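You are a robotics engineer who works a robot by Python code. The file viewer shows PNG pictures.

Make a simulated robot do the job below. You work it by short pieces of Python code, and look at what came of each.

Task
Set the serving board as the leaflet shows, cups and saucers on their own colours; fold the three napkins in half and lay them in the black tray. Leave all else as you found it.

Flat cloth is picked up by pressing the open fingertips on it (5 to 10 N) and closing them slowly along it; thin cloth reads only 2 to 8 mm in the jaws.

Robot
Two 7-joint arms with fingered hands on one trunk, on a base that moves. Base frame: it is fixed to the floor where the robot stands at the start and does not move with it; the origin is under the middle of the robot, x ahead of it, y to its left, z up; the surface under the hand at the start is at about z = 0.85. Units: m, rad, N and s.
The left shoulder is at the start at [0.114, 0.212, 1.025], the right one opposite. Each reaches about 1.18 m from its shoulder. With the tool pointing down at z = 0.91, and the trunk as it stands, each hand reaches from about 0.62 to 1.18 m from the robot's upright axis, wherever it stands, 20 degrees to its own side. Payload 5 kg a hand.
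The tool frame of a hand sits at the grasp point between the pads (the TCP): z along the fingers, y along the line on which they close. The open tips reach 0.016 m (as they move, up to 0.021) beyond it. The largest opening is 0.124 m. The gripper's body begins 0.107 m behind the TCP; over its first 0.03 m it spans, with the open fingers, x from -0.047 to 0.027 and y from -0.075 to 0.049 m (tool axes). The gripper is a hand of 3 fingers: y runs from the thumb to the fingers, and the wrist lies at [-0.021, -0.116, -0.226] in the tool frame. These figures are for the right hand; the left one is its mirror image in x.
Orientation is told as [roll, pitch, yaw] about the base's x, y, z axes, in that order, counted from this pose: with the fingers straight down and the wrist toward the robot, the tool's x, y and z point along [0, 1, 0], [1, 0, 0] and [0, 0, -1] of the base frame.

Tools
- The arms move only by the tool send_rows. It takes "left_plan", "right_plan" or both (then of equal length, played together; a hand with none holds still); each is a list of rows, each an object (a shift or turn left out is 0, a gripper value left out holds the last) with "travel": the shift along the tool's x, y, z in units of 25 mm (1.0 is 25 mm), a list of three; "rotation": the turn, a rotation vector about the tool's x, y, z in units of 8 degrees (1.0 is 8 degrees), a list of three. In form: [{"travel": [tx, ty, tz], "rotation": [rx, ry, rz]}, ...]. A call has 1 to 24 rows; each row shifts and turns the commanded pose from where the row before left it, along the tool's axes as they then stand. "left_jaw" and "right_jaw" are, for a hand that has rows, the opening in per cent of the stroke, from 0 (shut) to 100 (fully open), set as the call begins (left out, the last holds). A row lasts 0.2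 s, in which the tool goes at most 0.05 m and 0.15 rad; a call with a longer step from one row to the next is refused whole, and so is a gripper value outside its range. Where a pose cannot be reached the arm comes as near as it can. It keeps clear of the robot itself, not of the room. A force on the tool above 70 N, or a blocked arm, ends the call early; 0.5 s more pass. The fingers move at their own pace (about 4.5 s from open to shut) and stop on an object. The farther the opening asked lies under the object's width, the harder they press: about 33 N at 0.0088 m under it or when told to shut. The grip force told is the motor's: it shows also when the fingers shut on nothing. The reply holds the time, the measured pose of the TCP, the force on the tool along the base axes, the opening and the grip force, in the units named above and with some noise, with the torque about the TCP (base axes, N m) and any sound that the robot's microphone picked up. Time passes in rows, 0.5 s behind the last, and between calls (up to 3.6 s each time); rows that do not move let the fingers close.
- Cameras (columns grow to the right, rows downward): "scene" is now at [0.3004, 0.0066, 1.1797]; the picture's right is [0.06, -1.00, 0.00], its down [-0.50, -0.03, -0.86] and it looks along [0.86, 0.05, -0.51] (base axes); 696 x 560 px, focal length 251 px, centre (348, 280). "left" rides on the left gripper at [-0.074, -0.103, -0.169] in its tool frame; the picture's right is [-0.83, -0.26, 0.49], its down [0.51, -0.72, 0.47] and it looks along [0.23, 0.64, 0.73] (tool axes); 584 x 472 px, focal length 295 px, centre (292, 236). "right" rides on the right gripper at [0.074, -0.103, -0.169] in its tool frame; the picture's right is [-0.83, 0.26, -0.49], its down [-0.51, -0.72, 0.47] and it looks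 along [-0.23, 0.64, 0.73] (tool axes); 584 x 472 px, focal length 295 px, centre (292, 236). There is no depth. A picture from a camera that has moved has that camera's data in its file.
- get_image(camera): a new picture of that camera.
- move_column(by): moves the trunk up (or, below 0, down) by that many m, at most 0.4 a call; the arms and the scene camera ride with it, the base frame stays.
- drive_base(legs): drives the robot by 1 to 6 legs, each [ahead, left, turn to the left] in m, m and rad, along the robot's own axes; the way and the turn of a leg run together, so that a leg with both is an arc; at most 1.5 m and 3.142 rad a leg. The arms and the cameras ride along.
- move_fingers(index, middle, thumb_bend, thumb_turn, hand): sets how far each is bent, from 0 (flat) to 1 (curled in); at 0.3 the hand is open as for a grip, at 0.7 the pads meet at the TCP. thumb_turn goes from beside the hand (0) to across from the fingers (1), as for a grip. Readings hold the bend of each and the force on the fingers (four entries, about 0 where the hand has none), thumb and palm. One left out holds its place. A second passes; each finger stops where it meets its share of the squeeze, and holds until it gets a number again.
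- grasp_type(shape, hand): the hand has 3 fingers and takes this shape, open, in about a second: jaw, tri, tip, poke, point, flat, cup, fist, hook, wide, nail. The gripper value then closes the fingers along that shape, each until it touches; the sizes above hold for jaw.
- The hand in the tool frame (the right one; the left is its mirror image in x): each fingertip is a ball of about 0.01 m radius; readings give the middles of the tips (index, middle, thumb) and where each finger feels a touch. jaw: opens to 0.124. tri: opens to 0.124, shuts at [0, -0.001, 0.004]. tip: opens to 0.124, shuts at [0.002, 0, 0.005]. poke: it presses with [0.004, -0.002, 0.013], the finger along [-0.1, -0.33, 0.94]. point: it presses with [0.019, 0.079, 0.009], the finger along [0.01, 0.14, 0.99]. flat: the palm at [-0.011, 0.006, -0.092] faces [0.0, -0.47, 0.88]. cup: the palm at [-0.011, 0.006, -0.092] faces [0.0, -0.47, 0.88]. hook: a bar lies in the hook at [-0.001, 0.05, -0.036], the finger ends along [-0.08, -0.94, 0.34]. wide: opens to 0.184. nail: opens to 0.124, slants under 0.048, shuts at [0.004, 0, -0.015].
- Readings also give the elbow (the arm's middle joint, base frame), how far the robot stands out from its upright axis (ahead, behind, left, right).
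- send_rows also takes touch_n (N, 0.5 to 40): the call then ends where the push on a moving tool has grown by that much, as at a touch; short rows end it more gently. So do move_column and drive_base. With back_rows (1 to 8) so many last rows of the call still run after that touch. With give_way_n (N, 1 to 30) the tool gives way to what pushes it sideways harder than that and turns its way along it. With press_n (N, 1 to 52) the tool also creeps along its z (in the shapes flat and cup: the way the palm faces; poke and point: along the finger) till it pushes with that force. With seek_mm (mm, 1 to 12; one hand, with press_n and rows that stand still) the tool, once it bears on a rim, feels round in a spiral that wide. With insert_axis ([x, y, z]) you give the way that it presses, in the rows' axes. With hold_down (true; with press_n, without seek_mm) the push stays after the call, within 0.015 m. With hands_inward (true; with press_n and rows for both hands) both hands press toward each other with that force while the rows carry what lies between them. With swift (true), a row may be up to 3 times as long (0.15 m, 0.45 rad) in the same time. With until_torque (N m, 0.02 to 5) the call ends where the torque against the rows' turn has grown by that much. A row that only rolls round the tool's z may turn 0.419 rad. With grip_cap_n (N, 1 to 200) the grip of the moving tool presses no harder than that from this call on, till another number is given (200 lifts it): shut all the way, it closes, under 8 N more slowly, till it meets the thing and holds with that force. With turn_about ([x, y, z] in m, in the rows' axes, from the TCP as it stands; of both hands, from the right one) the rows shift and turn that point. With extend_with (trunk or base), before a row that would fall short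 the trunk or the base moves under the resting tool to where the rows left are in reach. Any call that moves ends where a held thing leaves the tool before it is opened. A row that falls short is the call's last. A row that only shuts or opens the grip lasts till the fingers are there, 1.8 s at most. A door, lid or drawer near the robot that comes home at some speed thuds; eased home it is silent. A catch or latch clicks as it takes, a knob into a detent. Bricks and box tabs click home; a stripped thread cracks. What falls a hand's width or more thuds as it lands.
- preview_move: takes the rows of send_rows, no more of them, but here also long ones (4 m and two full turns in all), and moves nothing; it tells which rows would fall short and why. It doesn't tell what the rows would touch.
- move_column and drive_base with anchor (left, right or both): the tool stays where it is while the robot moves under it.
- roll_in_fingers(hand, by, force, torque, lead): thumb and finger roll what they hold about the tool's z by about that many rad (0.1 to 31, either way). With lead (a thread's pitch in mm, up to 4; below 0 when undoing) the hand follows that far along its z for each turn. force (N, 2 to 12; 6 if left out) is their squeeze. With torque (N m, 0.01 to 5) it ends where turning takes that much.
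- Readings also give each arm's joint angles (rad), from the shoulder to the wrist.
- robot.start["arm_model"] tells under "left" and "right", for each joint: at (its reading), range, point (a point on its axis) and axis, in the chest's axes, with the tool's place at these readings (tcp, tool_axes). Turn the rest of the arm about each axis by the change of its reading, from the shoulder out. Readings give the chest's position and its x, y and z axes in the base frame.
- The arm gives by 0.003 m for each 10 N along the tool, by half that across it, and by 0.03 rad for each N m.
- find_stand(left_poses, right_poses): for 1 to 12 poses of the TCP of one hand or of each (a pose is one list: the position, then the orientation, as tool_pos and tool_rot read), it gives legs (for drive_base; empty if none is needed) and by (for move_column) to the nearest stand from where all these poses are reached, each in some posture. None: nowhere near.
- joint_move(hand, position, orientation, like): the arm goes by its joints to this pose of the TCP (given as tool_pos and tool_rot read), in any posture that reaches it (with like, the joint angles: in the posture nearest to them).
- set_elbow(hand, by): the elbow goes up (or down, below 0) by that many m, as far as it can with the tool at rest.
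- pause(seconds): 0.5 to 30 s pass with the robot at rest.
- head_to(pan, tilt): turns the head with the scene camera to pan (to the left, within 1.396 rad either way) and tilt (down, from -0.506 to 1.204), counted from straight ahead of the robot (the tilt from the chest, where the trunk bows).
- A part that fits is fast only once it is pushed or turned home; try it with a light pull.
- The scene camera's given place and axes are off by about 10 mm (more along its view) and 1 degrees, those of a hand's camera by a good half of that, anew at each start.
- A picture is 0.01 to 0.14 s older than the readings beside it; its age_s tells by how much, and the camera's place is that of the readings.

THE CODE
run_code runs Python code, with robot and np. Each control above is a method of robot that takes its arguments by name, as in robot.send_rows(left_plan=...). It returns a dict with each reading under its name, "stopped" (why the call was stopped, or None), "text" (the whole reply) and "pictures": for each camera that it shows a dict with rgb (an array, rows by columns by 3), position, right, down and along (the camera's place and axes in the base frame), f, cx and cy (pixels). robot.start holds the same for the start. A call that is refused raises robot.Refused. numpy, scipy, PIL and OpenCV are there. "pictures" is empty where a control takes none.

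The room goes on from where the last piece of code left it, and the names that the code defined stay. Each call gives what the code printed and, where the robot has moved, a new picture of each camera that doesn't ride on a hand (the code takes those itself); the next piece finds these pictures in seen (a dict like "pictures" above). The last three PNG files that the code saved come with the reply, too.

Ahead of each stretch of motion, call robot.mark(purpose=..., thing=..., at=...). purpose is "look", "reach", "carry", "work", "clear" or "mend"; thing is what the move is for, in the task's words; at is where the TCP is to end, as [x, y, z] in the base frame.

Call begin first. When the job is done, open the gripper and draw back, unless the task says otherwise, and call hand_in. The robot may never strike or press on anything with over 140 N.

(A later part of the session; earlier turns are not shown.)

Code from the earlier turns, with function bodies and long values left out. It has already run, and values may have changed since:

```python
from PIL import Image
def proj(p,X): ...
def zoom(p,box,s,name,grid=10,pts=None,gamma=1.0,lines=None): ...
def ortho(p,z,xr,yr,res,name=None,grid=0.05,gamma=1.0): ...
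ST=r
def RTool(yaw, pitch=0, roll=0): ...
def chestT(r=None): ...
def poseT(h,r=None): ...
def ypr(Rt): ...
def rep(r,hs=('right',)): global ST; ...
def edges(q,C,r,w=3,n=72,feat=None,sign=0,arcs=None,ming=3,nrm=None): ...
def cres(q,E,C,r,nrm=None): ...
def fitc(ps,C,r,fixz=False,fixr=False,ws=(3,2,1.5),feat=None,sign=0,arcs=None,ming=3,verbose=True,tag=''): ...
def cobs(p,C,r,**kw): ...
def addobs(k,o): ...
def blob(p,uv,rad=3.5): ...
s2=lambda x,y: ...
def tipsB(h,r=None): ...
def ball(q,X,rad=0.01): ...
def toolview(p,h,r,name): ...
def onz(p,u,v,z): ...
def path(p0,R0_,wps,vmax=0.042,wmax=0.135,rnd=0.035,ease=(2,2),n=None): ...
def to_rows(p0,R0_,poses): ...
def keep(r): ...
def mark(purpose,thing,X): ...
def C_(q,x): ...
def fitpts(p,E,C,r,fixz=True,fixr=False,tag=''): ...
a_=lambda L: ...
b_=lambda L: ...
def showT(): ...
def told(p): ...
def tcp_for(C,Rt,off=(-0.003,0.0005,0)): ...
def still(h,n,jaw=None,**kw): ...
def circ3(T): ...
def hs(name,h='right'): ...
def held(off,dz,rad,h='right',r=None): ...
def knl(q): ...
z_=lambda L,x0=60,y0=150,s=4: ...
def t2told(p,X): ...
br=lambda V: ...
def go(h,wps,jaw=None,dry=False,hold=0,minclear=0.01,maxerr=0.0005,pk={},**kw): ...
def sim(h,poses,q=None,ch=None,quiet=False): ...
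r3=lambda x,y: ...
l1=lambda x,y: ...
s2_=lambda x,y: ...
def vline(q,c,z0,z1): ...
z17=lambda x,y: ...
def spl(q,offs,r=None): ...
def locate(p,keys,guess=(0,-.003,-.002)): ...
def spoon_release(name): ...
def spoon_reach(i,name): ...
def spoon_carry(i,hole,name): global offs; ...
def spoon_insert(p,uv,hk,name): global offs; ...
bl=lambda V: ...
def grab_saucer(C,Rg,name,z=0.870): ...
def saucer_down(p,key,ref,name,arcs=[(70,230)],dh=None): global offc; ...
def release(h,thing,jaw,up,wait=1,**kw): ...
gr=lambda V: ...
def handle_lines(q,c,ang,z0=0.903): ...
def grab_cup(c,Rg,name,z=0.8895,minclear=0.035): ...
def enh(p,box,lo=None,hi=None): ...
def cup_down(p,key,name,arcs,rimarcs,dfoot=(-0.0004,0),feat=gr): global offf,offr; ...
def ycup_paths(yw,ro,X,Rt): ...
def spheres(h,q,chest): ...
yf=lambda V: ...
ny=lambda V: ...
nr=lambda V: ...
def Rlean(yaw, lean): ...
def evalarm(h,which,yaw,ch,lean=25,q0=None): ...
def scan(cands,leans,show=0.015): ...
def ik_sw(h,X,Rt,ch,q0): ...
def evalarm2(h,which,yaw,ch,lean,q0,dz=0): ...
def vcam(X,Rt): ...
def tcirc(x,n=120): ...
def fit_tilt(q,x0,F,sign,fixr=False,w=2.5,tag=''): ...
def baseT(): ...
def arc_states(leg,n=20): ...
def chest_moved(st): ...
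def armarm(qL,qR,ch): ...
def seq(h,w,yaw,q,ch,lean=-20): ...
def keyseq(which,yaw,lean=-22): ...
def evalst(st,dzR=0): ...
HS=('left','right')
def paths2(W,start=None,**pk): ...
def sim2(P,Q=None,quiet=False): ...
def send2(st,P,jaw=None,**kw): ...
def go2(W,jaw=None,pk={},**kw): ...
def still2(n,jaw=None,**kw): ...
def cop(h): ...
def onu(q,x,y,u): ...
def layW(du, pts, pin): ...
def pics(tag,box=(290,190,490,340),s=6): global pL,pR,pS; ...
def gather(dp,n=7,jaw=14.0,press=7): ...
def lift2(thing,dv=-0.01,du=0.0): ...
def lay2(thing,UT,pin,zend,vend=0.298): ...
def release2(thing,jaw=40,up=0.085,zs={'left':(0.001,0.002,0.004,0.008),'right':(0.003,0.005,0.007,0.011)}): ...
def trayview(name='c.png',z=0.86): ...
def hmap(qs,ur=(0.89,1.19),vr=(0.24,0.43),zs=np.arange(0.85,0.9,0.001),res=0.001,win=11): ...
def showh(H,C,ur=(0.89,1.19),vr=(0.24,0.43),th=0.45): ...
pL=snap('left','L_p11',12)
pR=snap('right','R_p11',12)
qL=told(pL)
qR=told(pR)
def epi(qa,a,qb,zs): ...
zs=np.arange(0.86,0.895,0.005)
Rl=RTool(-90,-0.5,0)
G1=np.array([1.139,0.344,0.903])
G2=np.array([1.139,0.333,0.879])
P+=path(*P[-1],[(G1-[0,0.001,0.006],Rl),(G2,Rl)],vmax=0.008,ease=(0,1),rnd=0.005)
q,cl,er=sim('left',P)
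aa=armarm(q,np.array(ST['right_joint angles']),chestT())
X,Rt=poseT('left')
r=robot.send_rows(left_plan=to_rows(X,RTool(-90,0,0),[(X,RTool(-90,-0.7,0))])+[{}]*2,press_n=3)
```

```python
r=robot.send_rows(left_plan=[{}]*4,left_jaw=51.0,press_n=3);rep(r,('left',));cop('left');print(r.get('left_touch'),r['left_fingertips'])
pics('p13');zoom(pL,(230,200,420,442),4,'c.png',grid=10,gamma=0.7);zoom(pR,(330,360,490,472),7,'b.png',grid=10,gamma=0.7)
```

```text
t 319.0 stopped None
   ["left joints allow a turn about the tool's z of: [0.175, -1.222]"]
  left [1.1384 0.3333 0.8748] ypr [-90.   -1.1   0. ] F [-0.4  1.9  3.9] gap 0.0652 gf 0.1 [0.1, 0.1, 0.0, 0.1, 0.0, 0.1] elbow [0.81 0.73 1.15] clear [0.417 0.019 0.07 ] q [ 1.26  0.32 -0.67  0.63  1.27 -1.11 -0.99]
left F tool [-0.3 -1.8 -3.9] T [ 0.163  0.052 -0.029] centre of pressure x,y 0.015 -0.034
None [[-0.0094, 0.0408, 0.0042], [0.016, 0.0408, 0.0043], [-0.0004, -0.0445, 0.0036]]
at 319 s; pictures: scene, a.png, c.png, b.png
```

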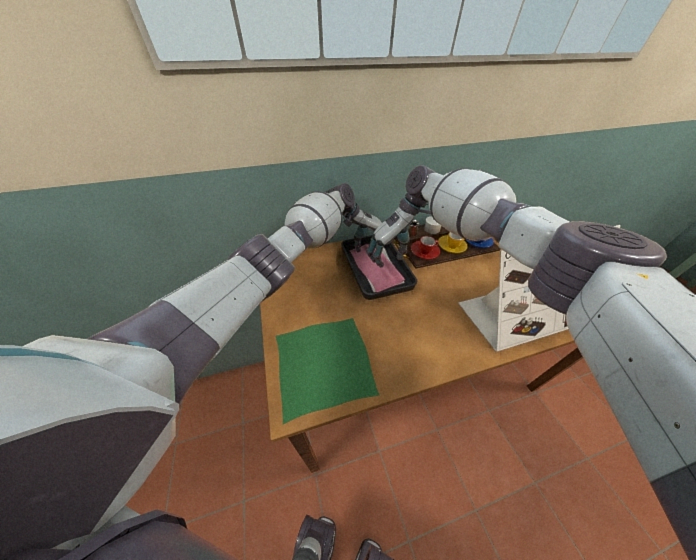

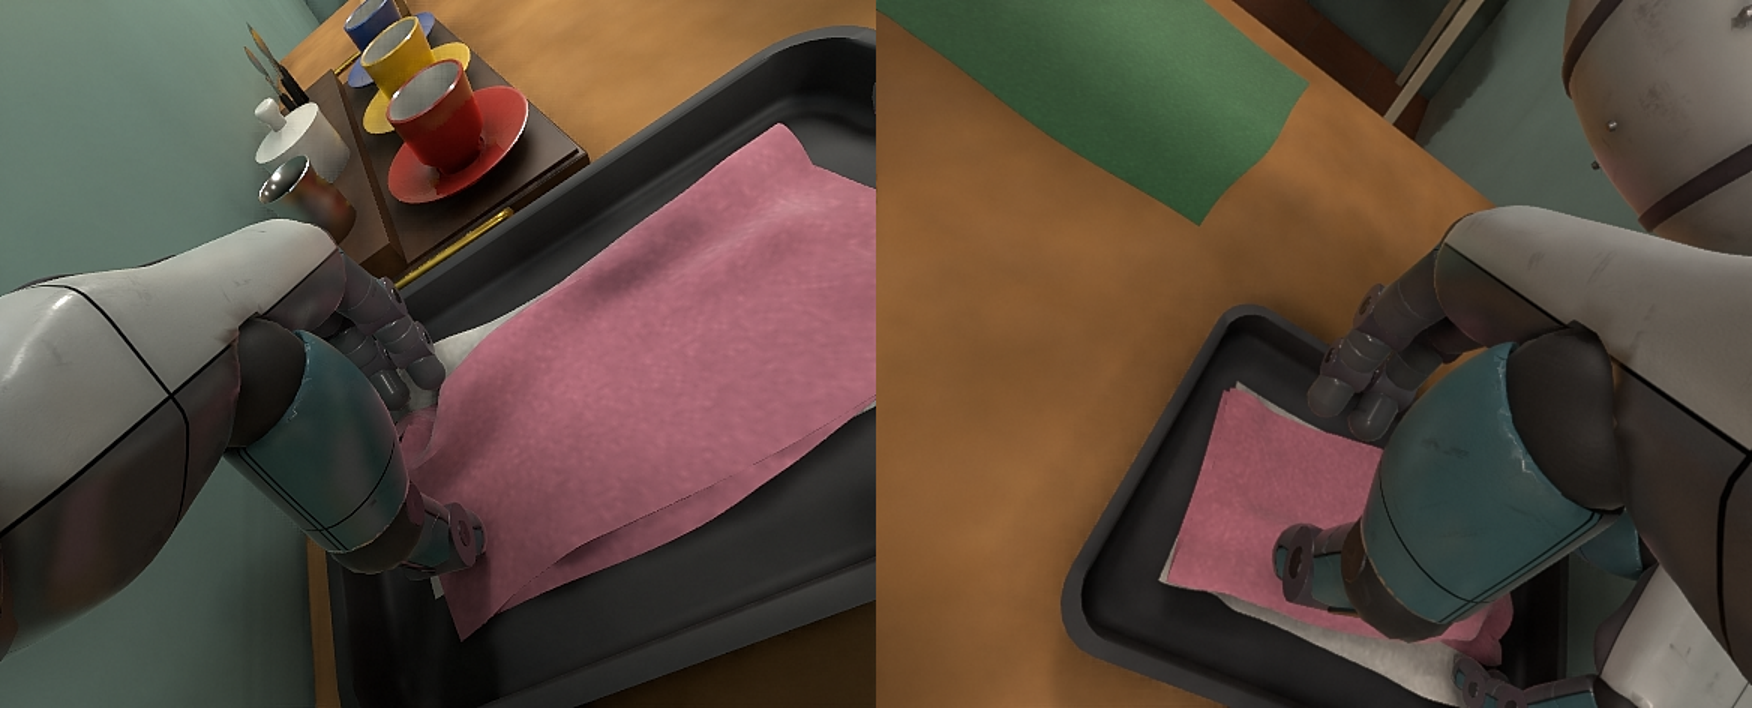

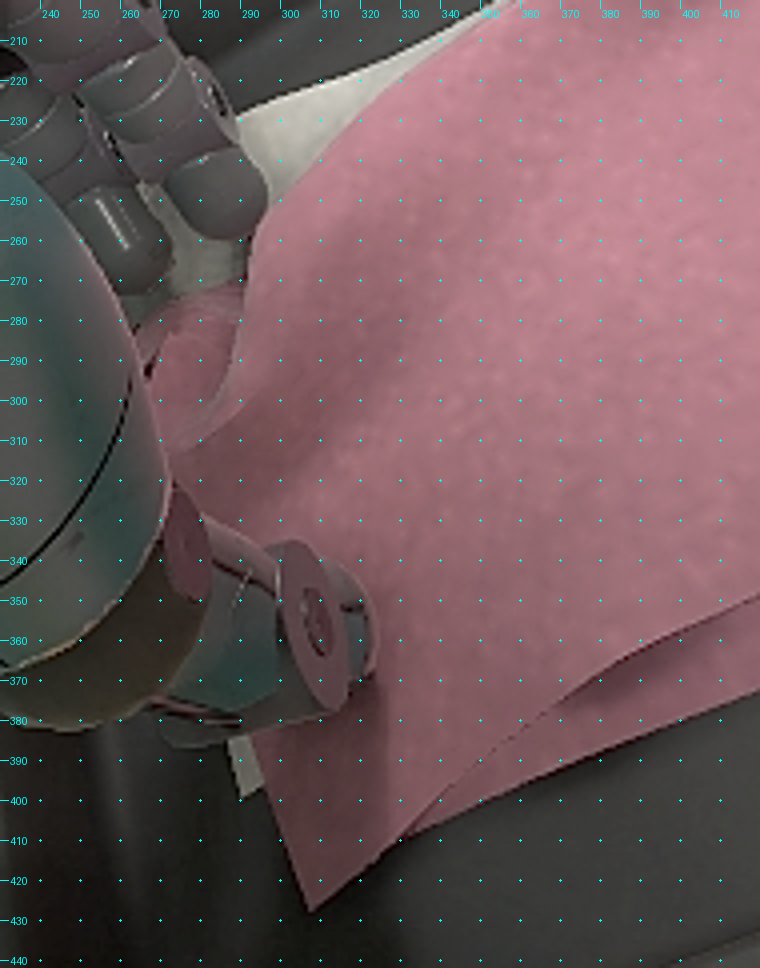

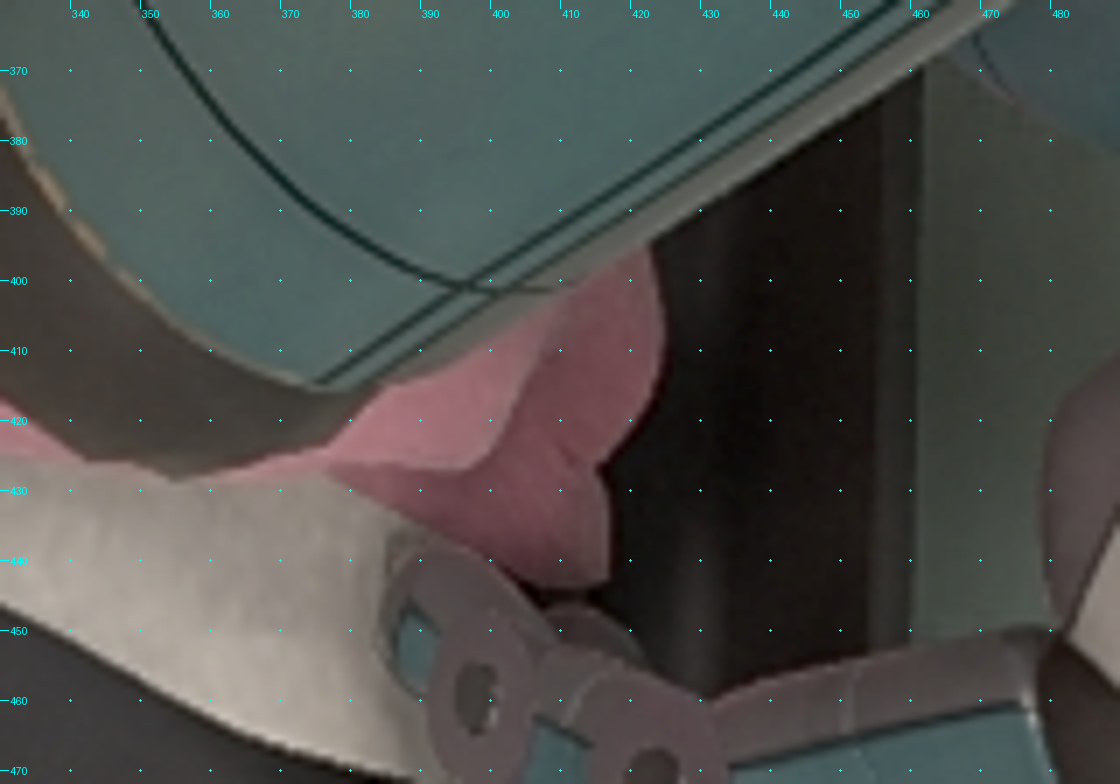

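```python
X,Rt=poseT('left');T_=np.array([1.122,0.345,0.965]);mark('clear','pink napkin',T_)
r=go('left',[(X+[0,0,0.03],Rt),(T_,RTool(-90))],jaw=40,pk=dict(vmax=0.022,ease=(3,1),rnd=0.02))
pics('p14');trayview('b.png');zoom(pR,(330,360,490,472),7,'c.png',grid=10,gamma=0.7)
```

```text
sim rows 7 clear leaflet/wall/table [0.386 0.018 0.074] at [6 1 0] err 0.0000 margin 0.60 q [ 1.26  0.42 -0.69  0.91  1.24 -1.23 -0.77] elbow [0.83 0.77 1.15]
t 320.9 stopped None
   ["left joints allow a turn about the tool's z of: [0.524, -1.222]"]
  left [1.1229 0.3447 0.9632] ypr [-89.9  -0.3   0.1] F [ 0.4  0.3 -0.3] gap 0.0486 gf 0.0 [0.0, 0.1, 0.0, 0.1, 0.0, 0.1] elbow [0.83 0.77 1.15] clear [0.387 0.03  0.159] q [ 1.25  0.42 -0.67  0.92  1.23 -1.23 -0.78]
at 321 s; pictures: scene, a.png, b.png, c.png
```

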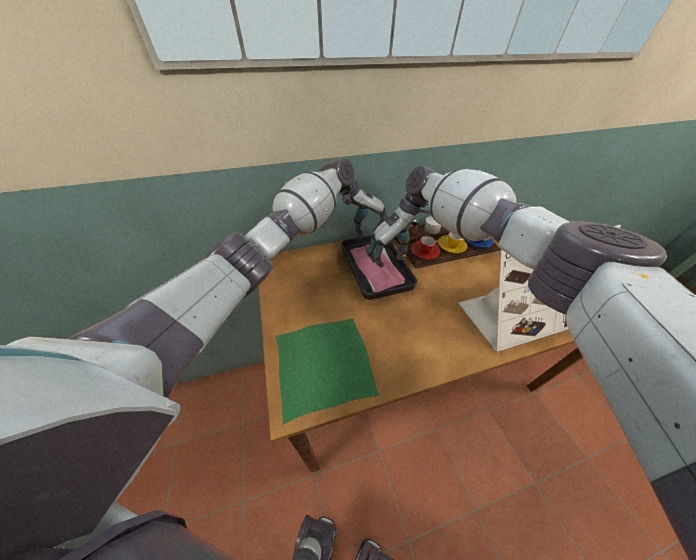

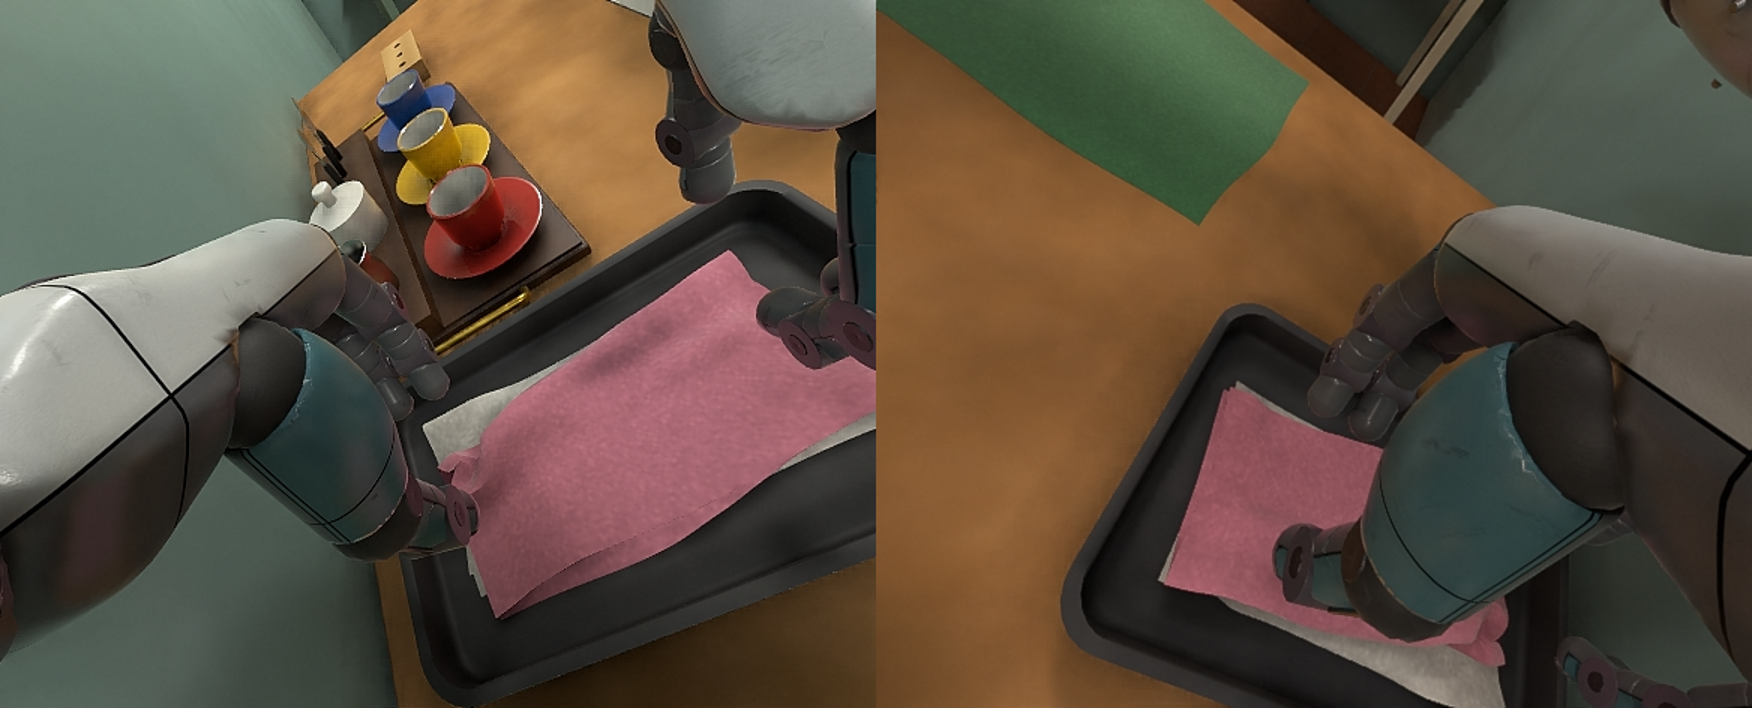

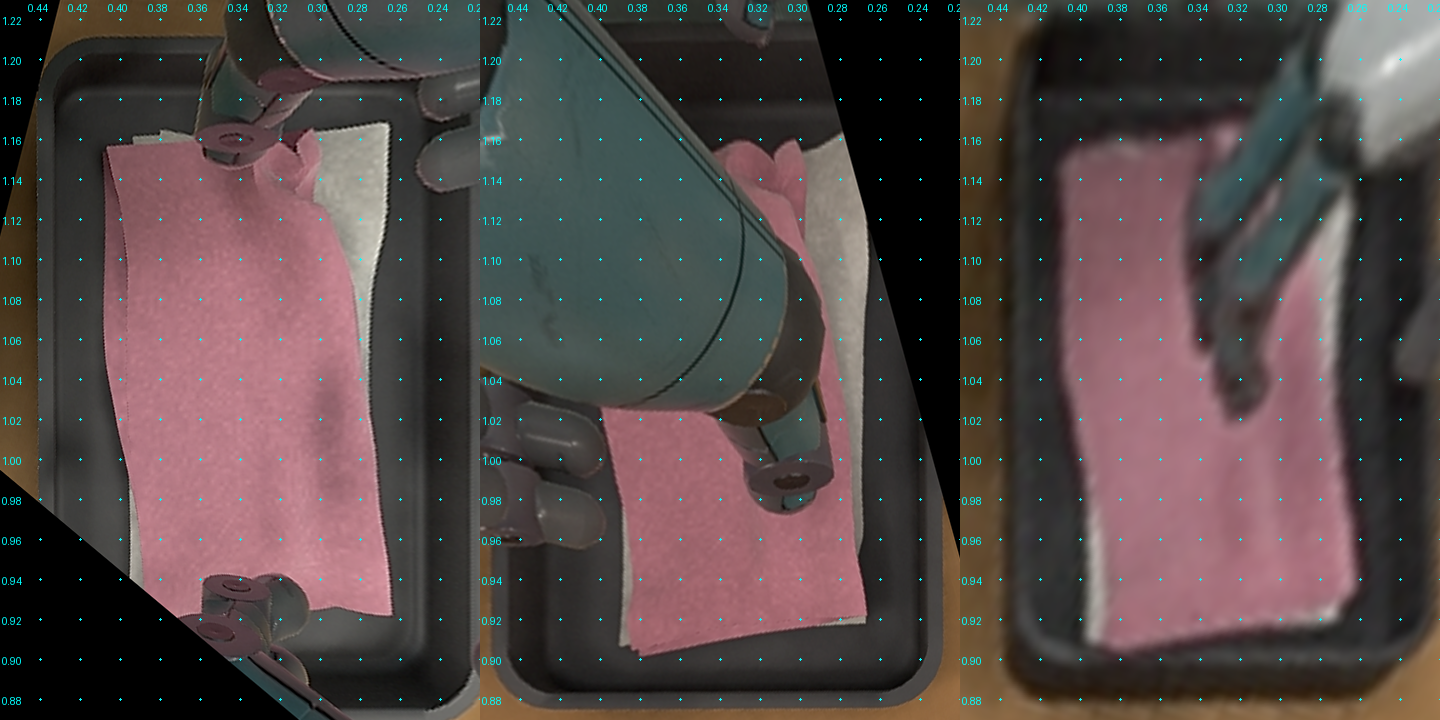

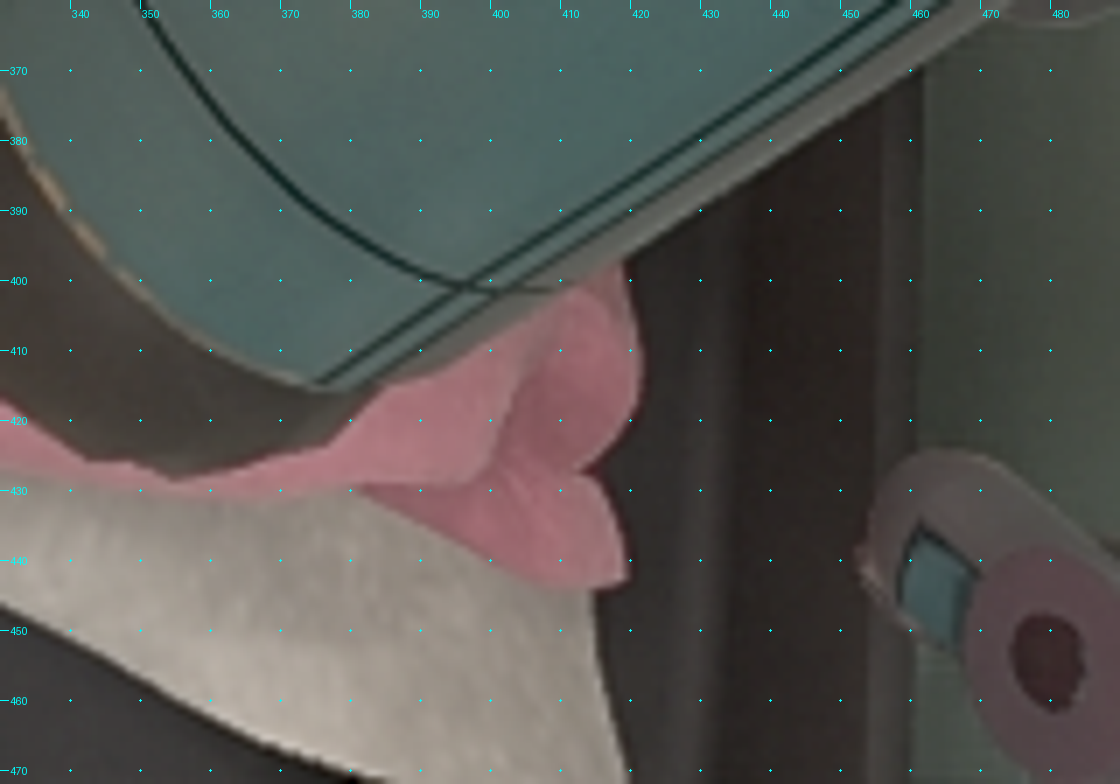

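```python
Wp={'right':np.array([0.617,0.625,0.905]),'left':np.array([0.806,0.621,0.909])}
mark('reach','green napkin',Wp['right'])
r=robot.grasp_type(shape='tip',hand='left');rep(r,HS);print(r['left_fingertips'],r['left_bend'])
Rn={'right':RTool(88.5,-0.2,0),'left':RTool(-91.5,-0.6,0)}
r=go2({h:[(Wp[h]+[0.04,-0.035,0.06],Rn[h]),(Wp[h],Rn[h])] for h in HS},jaw=42,pk=dict(ease=(2,2)))
pL=hs('L_g','left');pR=hs('R_g','right')
ortho(told(pL),0.85,(0.55,0.9),(0.46,0.8),0.0005,'a.png',grid=0.05);ortho(told(pR),0.845,(0.55,0.9),(0.46,0.8),0.0005,'b.png',grid=0.05)
Image.fromarray(np.concatenate([np.array(Image.open('a.png')),np.array(Image.open('b.png'))],1)).save('b.png')
Image.fromarray(np.concatenate([pL['rgb'],pR['rgb']],1)).resize((1752,708),Image.BICUBIC).save('a.png')
print(ST['left_fingertips'],ST['left_bend'],ST['right_fingertips'])
```

```text
t 321.8 stopped None
  left [1.1228 0.3445 0.9636] ypr [-89.9  -0.3   0.1] F [0.4 0.3 0. ] gap 0.11 gf 0.1 [0.0, 0.0, 0.0, 0.1, 0.0, 0.0] elbow [0.83 0.77 1.15] clear [0.387 0.03  0.159] q [ 1.25  0.42 -0.67  0.92  1.23 -1.23 -0.78]
  right [0.9497 0.3298 0.9597] ypr [89.8  8.3  0.2] F [-0.3 -0.5 -0.1] gap 0.0498 gf 0.1 [0.0, 0.0, 0.1, 0.0, 0.0, 0.0] elbow [0.53 0.24 1.27] clear [0.073 0.223 0.151] q [ 1.62  0.08 -1.6   0.8   1.98 -1.39 -1.56]
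[[-0.0007, 0.0718, 0.0033], [0.0134, -0.0052, -0.0518], [-0.0002, -0.071, 0.0029]] [0.31, 0.91, 0.34, 0.97]
  sim2 rows 14 L [0.351 0.038 0.104] R [0.068 0.232 0.101] arm-arm 0.090 err 0.0000 margin 0.35 q4 [2.17, 2.08] elbows z [1.13, 1.22]
t 325.5 stopped None
   ["left joints allow a turn about the tool's z of: [3.316, -1.745]", "right joints allow a turn about the tool's z of: [2.094, -3.142]"]
  left [0.8061 0.6214 0.9099] ypr [-91.6  -1.   -0. ] F [0.4 0.2 0. ] gap 0.0531 gf 0.0 [0.1, 0.0, 0.1, 0.0, 0.0, 0.0] elbow [0.71 1.17 1.14] clear [0.433 0.335 0.105] q [ 0.39  1.13 -0.48  2.17  1.22 -0.95 -0.28]
  right [0.6174 0.6249 0.9054] ypr [88.4 -0.1  0. ] F [-0.2 -0.3  0.1] gap 0.0512 gf 0.0 [0.0, 0.1, 0.0, 0.0, 0.0, 0.1] elbow [0.41 0.14 1.22] clear [0.203 0.536 0.101] q [ 1.51  0.42 -1.81  2.08  1.53 -0.83 -0.61]
[[-0.0002, 0.0354, 0.0054], [0.0133, -0.0047, -0.0567], [0.0003, -0.0372, 0.0028]] [0.53, 0.93, 0.53, 1.0] [[0.0088, 0.0359, 0.0049], [-0.0144, 0.0354, 0.0048], [-0.0004, -0.0362, 0.0043]]
at 325 s; pictures: scene, b.png, a.png
```

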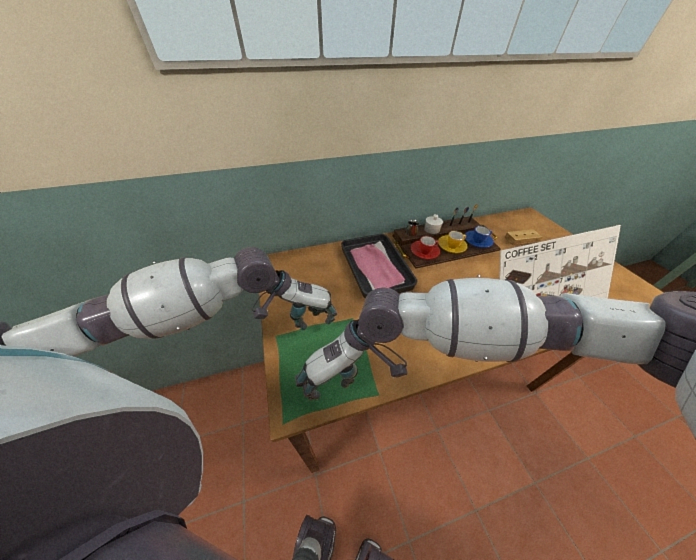

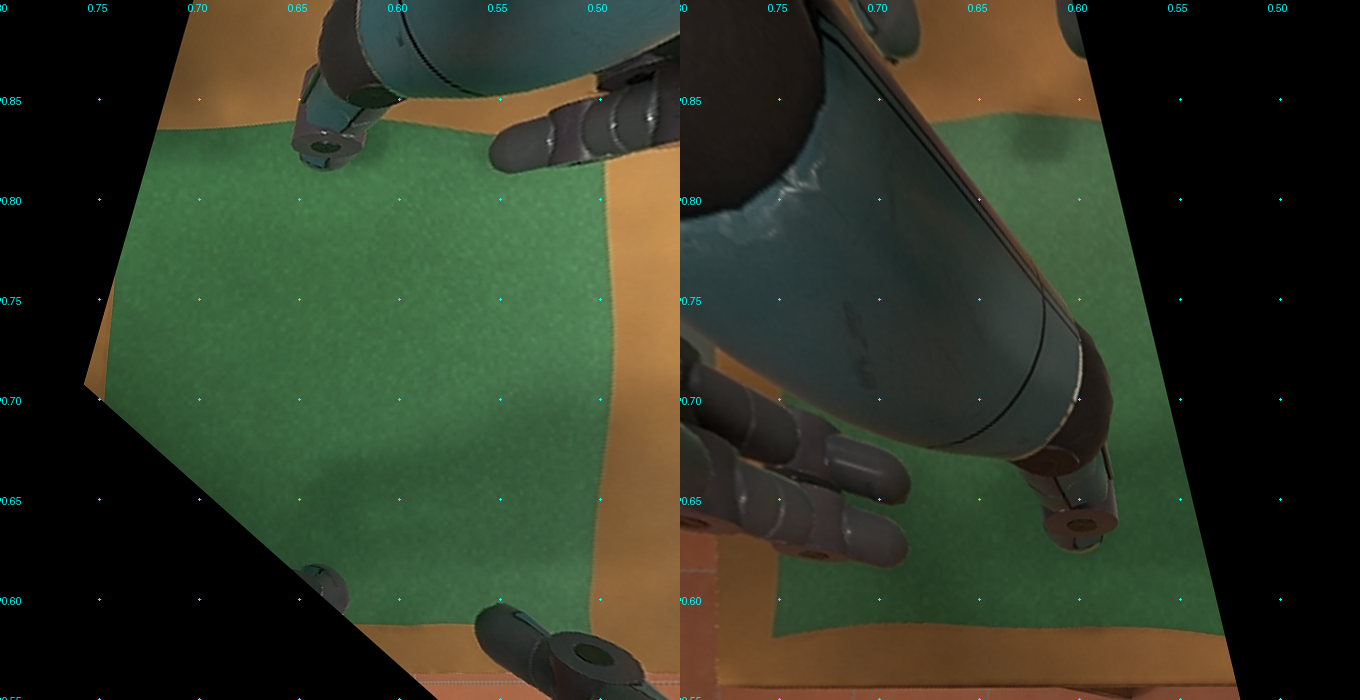

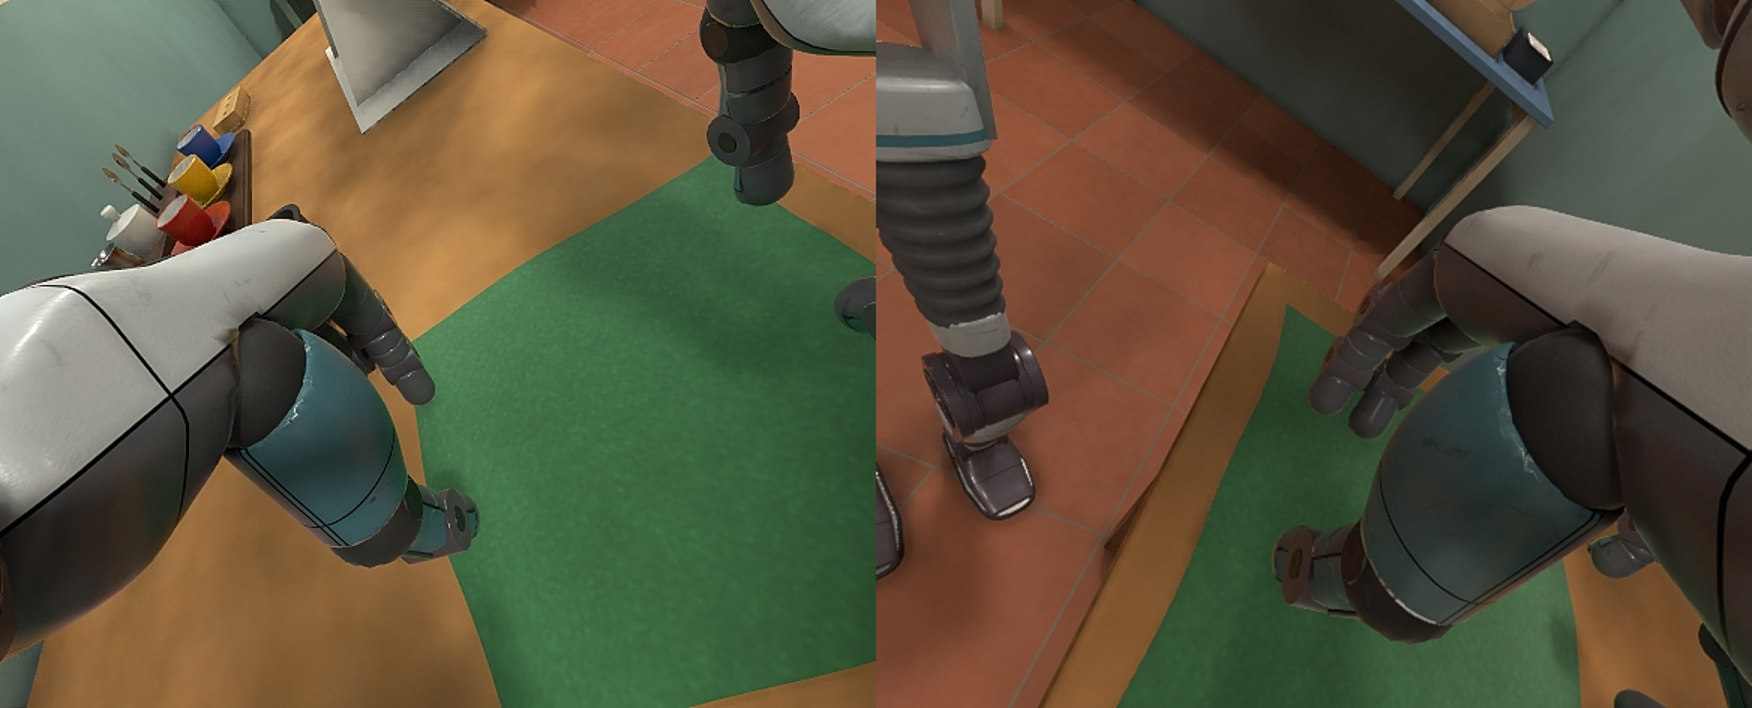

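```python
G={'right':np.array([0.617,0.626,0.866]),'left':np.array([0.811,0.620,0.8715])}
mark('reach','green napkin',G['right'])
r=go2({h:[(G[h],Rn[h])] for h in HS},pk=dict(vmax=0.02,ease=(0,2)))
mark('work','green napkin',G['right']-[0,0,0.004])
r=still2(3,press_n=6)
for h in HS:cop(h)
```

```text
sim2 rows 3 L [0.435 0.331 0.067] R [0.194 0.536 0.062] arm-arm 0.109 err 0.0000 margin 0.37 q4 [2.11, 2.03] elbows z [1.12, 1.2]
t 326.5 stopped None
   ["left joints allow a turn about the tool's z of: [3.316, -1.92]", "right joints allow a turn about the tool's z of: [2.269, -3.142]"]
  left [0.8102 0.62   0.8707] ypr [-91.6  -0.4  -0.2] F [0.4 0.4 0. ] gap 0.0531 gf 0.1 [0.0, 0.0, 0.0, 0.1, 0.1, 0.0] elbow [0.71 1.16 1.12] clear [0.437 0.331 0.066] q [ 0.38  1.08 -0.52  2.11  1.19 -0.92 -0.32]
  right [0.6165 0.6265 0.866 ] ypr [88.4 -0.2  0.1] F [-0.2 -0.4  0. ] gap 0.0512 gf 0.1 [0.1, 0.0, 0.0, 0.0, 0.0, 0.0] elbow [0.4  0.15 1.2 ] clear [0.194 0.537 0.061] q [ 1.46  0.41 -1.84  2.03  1.49 -0.81 -0.65]
t 327.3 stopped None
   ["left joints allow a turn about the tool's z of: [3.316, -1.92]", "right joints allow a turn about the tool's z of: [2.269, -3.142]"]
  left [0.8104 0.6197 0.8681] ypr [-91.5  -0.4   0. ] F [1.6 1.2 7.2] gap 0.0531 gf 0.1 [3.2, 0.0, 0.0, 0.0, 3.8, 0.0] elbow [0.7  1.16 1.12] clear [0.437 0.332 0.064] q [ 0.38  1.08 -0.52  2.1   1.18 -0.92 -0.33]
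  right [0.6162 0.6266 0.8638] ypr [88.4  0.1 -0.1] F [ 0.  -1.   6.3] gap 0.0517 gf 0.1 [0.3, 0.1, 0.1, 0.1, 0.3, 0.0] elbow [0.4  0.15 1.2 ] clear [0.195 0.537 0.059] q [ 1.45  0.4  -1.84  2.03  1.48 -0.81 -0.65]
  tips left [[-0.0002, 0.0354, 0.0054], [0.0133, -0.0047, -0.0567], [0.0003, -0.0372, 0.0028]] [[-0.0044, 0.0386, 0.0156], None, [-0.0049, -0.0418, 0.0158]]
  tips right [[0.0088, 0.0359, 0.0049], [-0.0144, 0.0354, 0.0048], [0.0005, -0.0371, 0.0038]] None
left F tool [ 1.5 -1.2 -7.2] T [-0.054 -0.1    0.029] centre of pressure x,y -0.017 0.01
right F tool [-0.1 -1.  -6.3] T [ 0.131 -0.06   0.04 ] centre of pressure x,y -0.009 -0.018
at 327 s; pictures: scene
```

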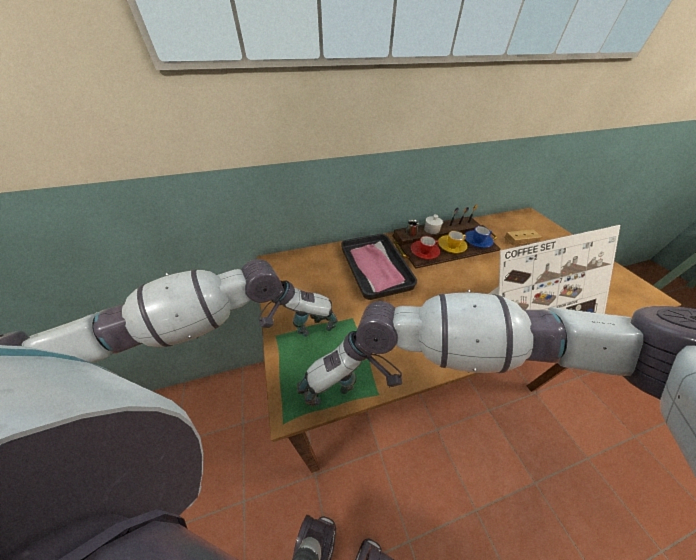

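```python
r=gather({'left':-0.3,'right':0.1});pics('g1',(250,270,410,430),6);zoom(pL,(220,200,420,400),5,'c.png',grid=20,gamma=0.7)
```

```text
t 329.1 stopped stopped in row 7 (left hand): the held thing left the tool; the commanded pose is now the measured one
   ["left joints allow a turn about the tool's z of: [3.316, -1.92]", "right joints allow a turn about the tool's z of: [2.618, -3.142]", 'stopped in row 7 (left hand): the held thing left the tool; the commanded pose is now the measured one']
  left [0.8103 0.6197 0.8684] ypr [-91.5  -0.7  -0.3] F [-0.2  0.4  3.5] gap 0.0172 gf 0.1 [1.8, 0.1, 0.0, 0.0, 1.4, 0.0] elbow [0.7  1.16 1.12] clear [0.438 0.331 0.064] q [ 0.38  1.08 -0.52  2.1   1.19 -0.92 -0.33]
  right [0.6169 0.6271 0.8643] ypr [88.4 -0.3  0. ] F [0.2 0.7 5.8] gap 0.008 gf 18.0 [0.0, 0.0, 0.0, 0.1, 0.0, 0.1] elbow [0.4  0.15 1.19] clear [0.194 0.537 0.06 ] q [ 1.45  0.41 -1.84  2.03  1.49 -0.81 -0.65]
[[-0.0022, 0.0179, 0.0051], [0.0123, -0.0042, -0.0564], [0.0004, -0.0182, 0.0027]] [0.64, 0.93, 0.65, 1.0] [[-0.0067, 0.0197, 0.0169], None, [-0.0044, -0.0234, 0.0155]]
left F tool [-0.2 -0.4 -3.5] T [-0.097 -0.087  0.039] centre of pressure x,y -0.024 0.03
[[0.0092, 0.01, 0.0043], [-0.0158, 0.0082, 0.0021], [0.0014, -0.0041, -0.0008]] [0.7, 0.71, 0.68, 1.0] None
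right F tool [-0.2  0.7 -5.8] T [-0.026  0.036 -0.01 ] centre of pressure x,y 0.007 0.003
at 330 s; pictures: scene, a.png, b.png, c.png
```

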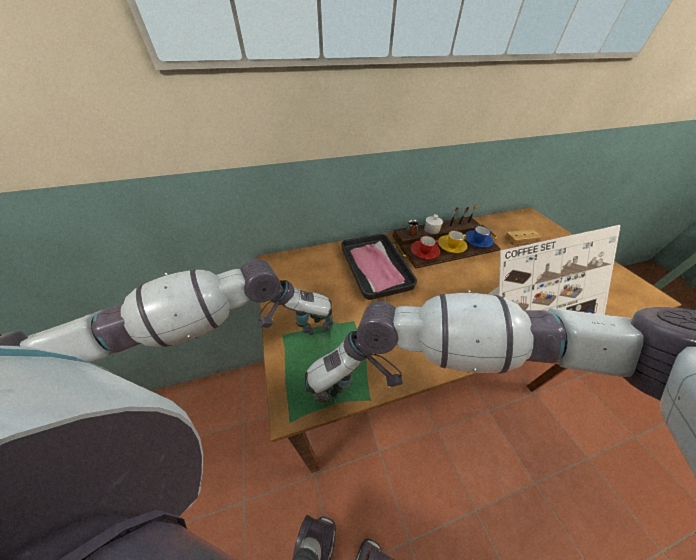

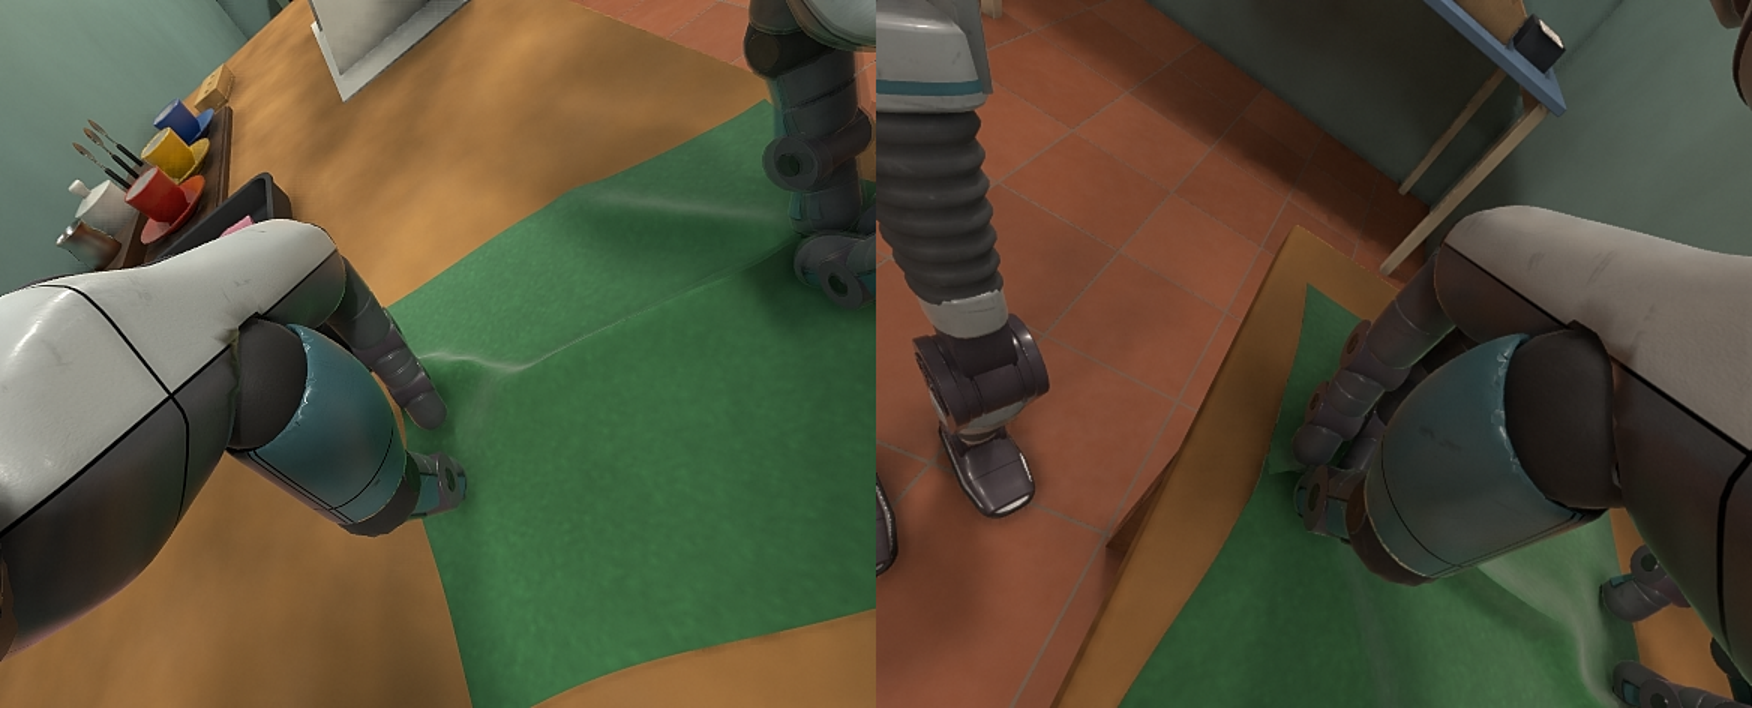

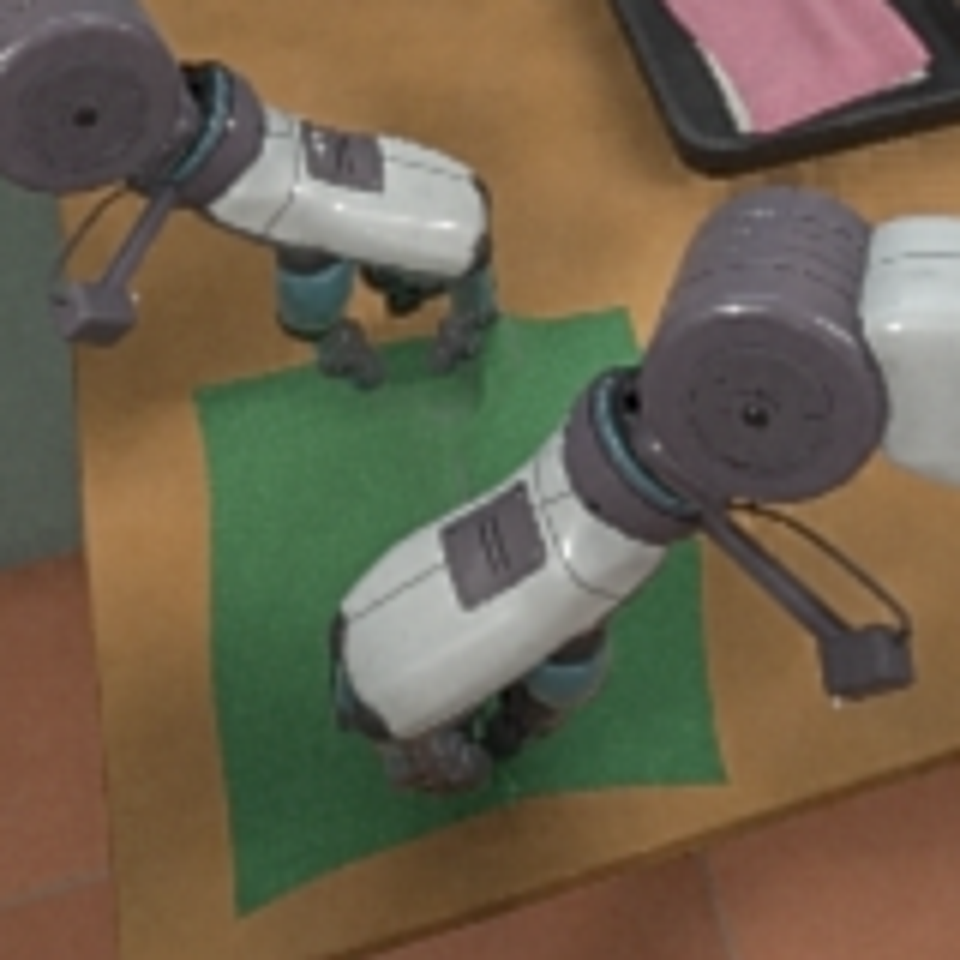

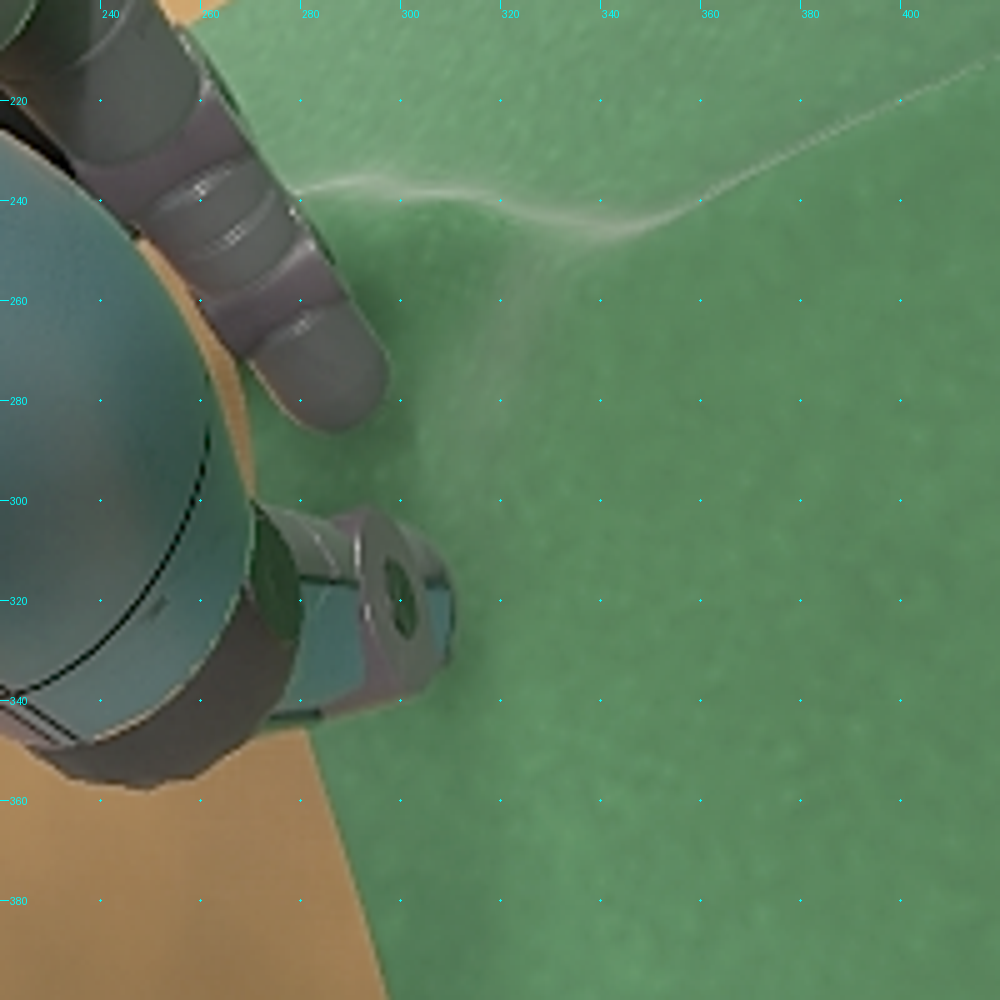

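```python
mark('work','green napkin',poseT('right')[0])
r=still('right',2,jaw=0,press_n=5)
st={h:poseT(h) for h in HS};XL,RL=st['left'];XR,RR=st['right']
P={'left':[(XL+[0,0,z],RL) for z in(0.006,0.016,0.028,0.037,0.042,0.042,0.042)],'right':[(XR+[0,0,z],RR) for z in(0.0,0.003,0.009,0.018,0.028,0.036,0.04)]}
mark('mend','green napkin',P['left'][-1][0]);sim2(P)
rows={h:to_rows(*st[h],P[h]) for h in HS}
r=robot.send_rows(left_plan=rows['left'],right_plan=rows['right'],left_jaw=32.0);rep(r,HS)
for h in HS:print(ST[h+'_fingertips'])
pics('g2',(250,270,410,430),6);zoom(pL,(220,130,584,400),4,'c.png',grid=20,gamma=0.7)
```

```text
t 331.5 stopped None
   ["right joints allow a turn about the tool's z of: [2.618, -3.142]"]
  right [0.6166 0.6278 0.864 ] ypr [88.4 -0.3  0.1] F [-1.4  1.6  7.6] gap 0.0 gf 32.6 [0.0, 0.1, 0.0, 0.0, 0.0, 0.0] elbow [0.4  0.15 1.19] clear [0.195 0.537 0.06 ] q [ 1.45  0.4  -1.84  2.03  1.49 -0.81 -0.65]
  tips [[0.0081, 0.0062, 0.0049], [-0.0168, 0.0024, 0.0031], [-0.0005, -0.0078, 0.0042]]
  sim2 rows 7 L [0.432 0.33  0.07 ] R [0.194 0.536 0.06 ] arm-arm 0.110 err 0.0000 margin 0.36 q4 [2.15, 2.07] elbows z [1.14, 1.22]
t 333.4 stopped None
   ["left joints allow a turn about the tool's z of: [3.316, -1.745]", "right joints allow a turn about the tool's z of: [2.094, -3.142]"]
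  left [0.811  0.6195 0.9091] ypr [-91.5  -0.7  -0.3] F [ 0.5  1.  -0.1] gap 0.0416 gf 0.1 [0.1, 0.0, 0.0, 0.1, 0.1, 0.0] elbow [0.71 1.16 1.14] clear [0.432 0.33  0.105] q [ 0.41  1.12 -0.49  2.15  1.23 -0.96 -0.29]
  right [0.6174 0.6266 0.9017] ypr [88.4 -0.1 -0. ] F [-0.2 -0.9  0. ] gap 0.0 gf 32.9 [0.0, 0.1, 0.1, 0.0, 0.1, 0.0] elbow [0.41 0.14 1.21] clear [0.202 0.536 0.097] q [ 1.49  0.42 -1.8   2.07  1.51 -0.84 -0.61]
[[-0.0019, 0.0288, 0.005], [0.0123, -0.0042, -0.0564], [-0.0005, -0.0313, 0.0035]]
[[0.0093, 0.0049, 0.0054], [-0.0161, 0.0019, 0.0029], [-0.0005, -0.0078, 0.0042]]
at 333 s; pictures: scene, a.png, b.png, c.png
```

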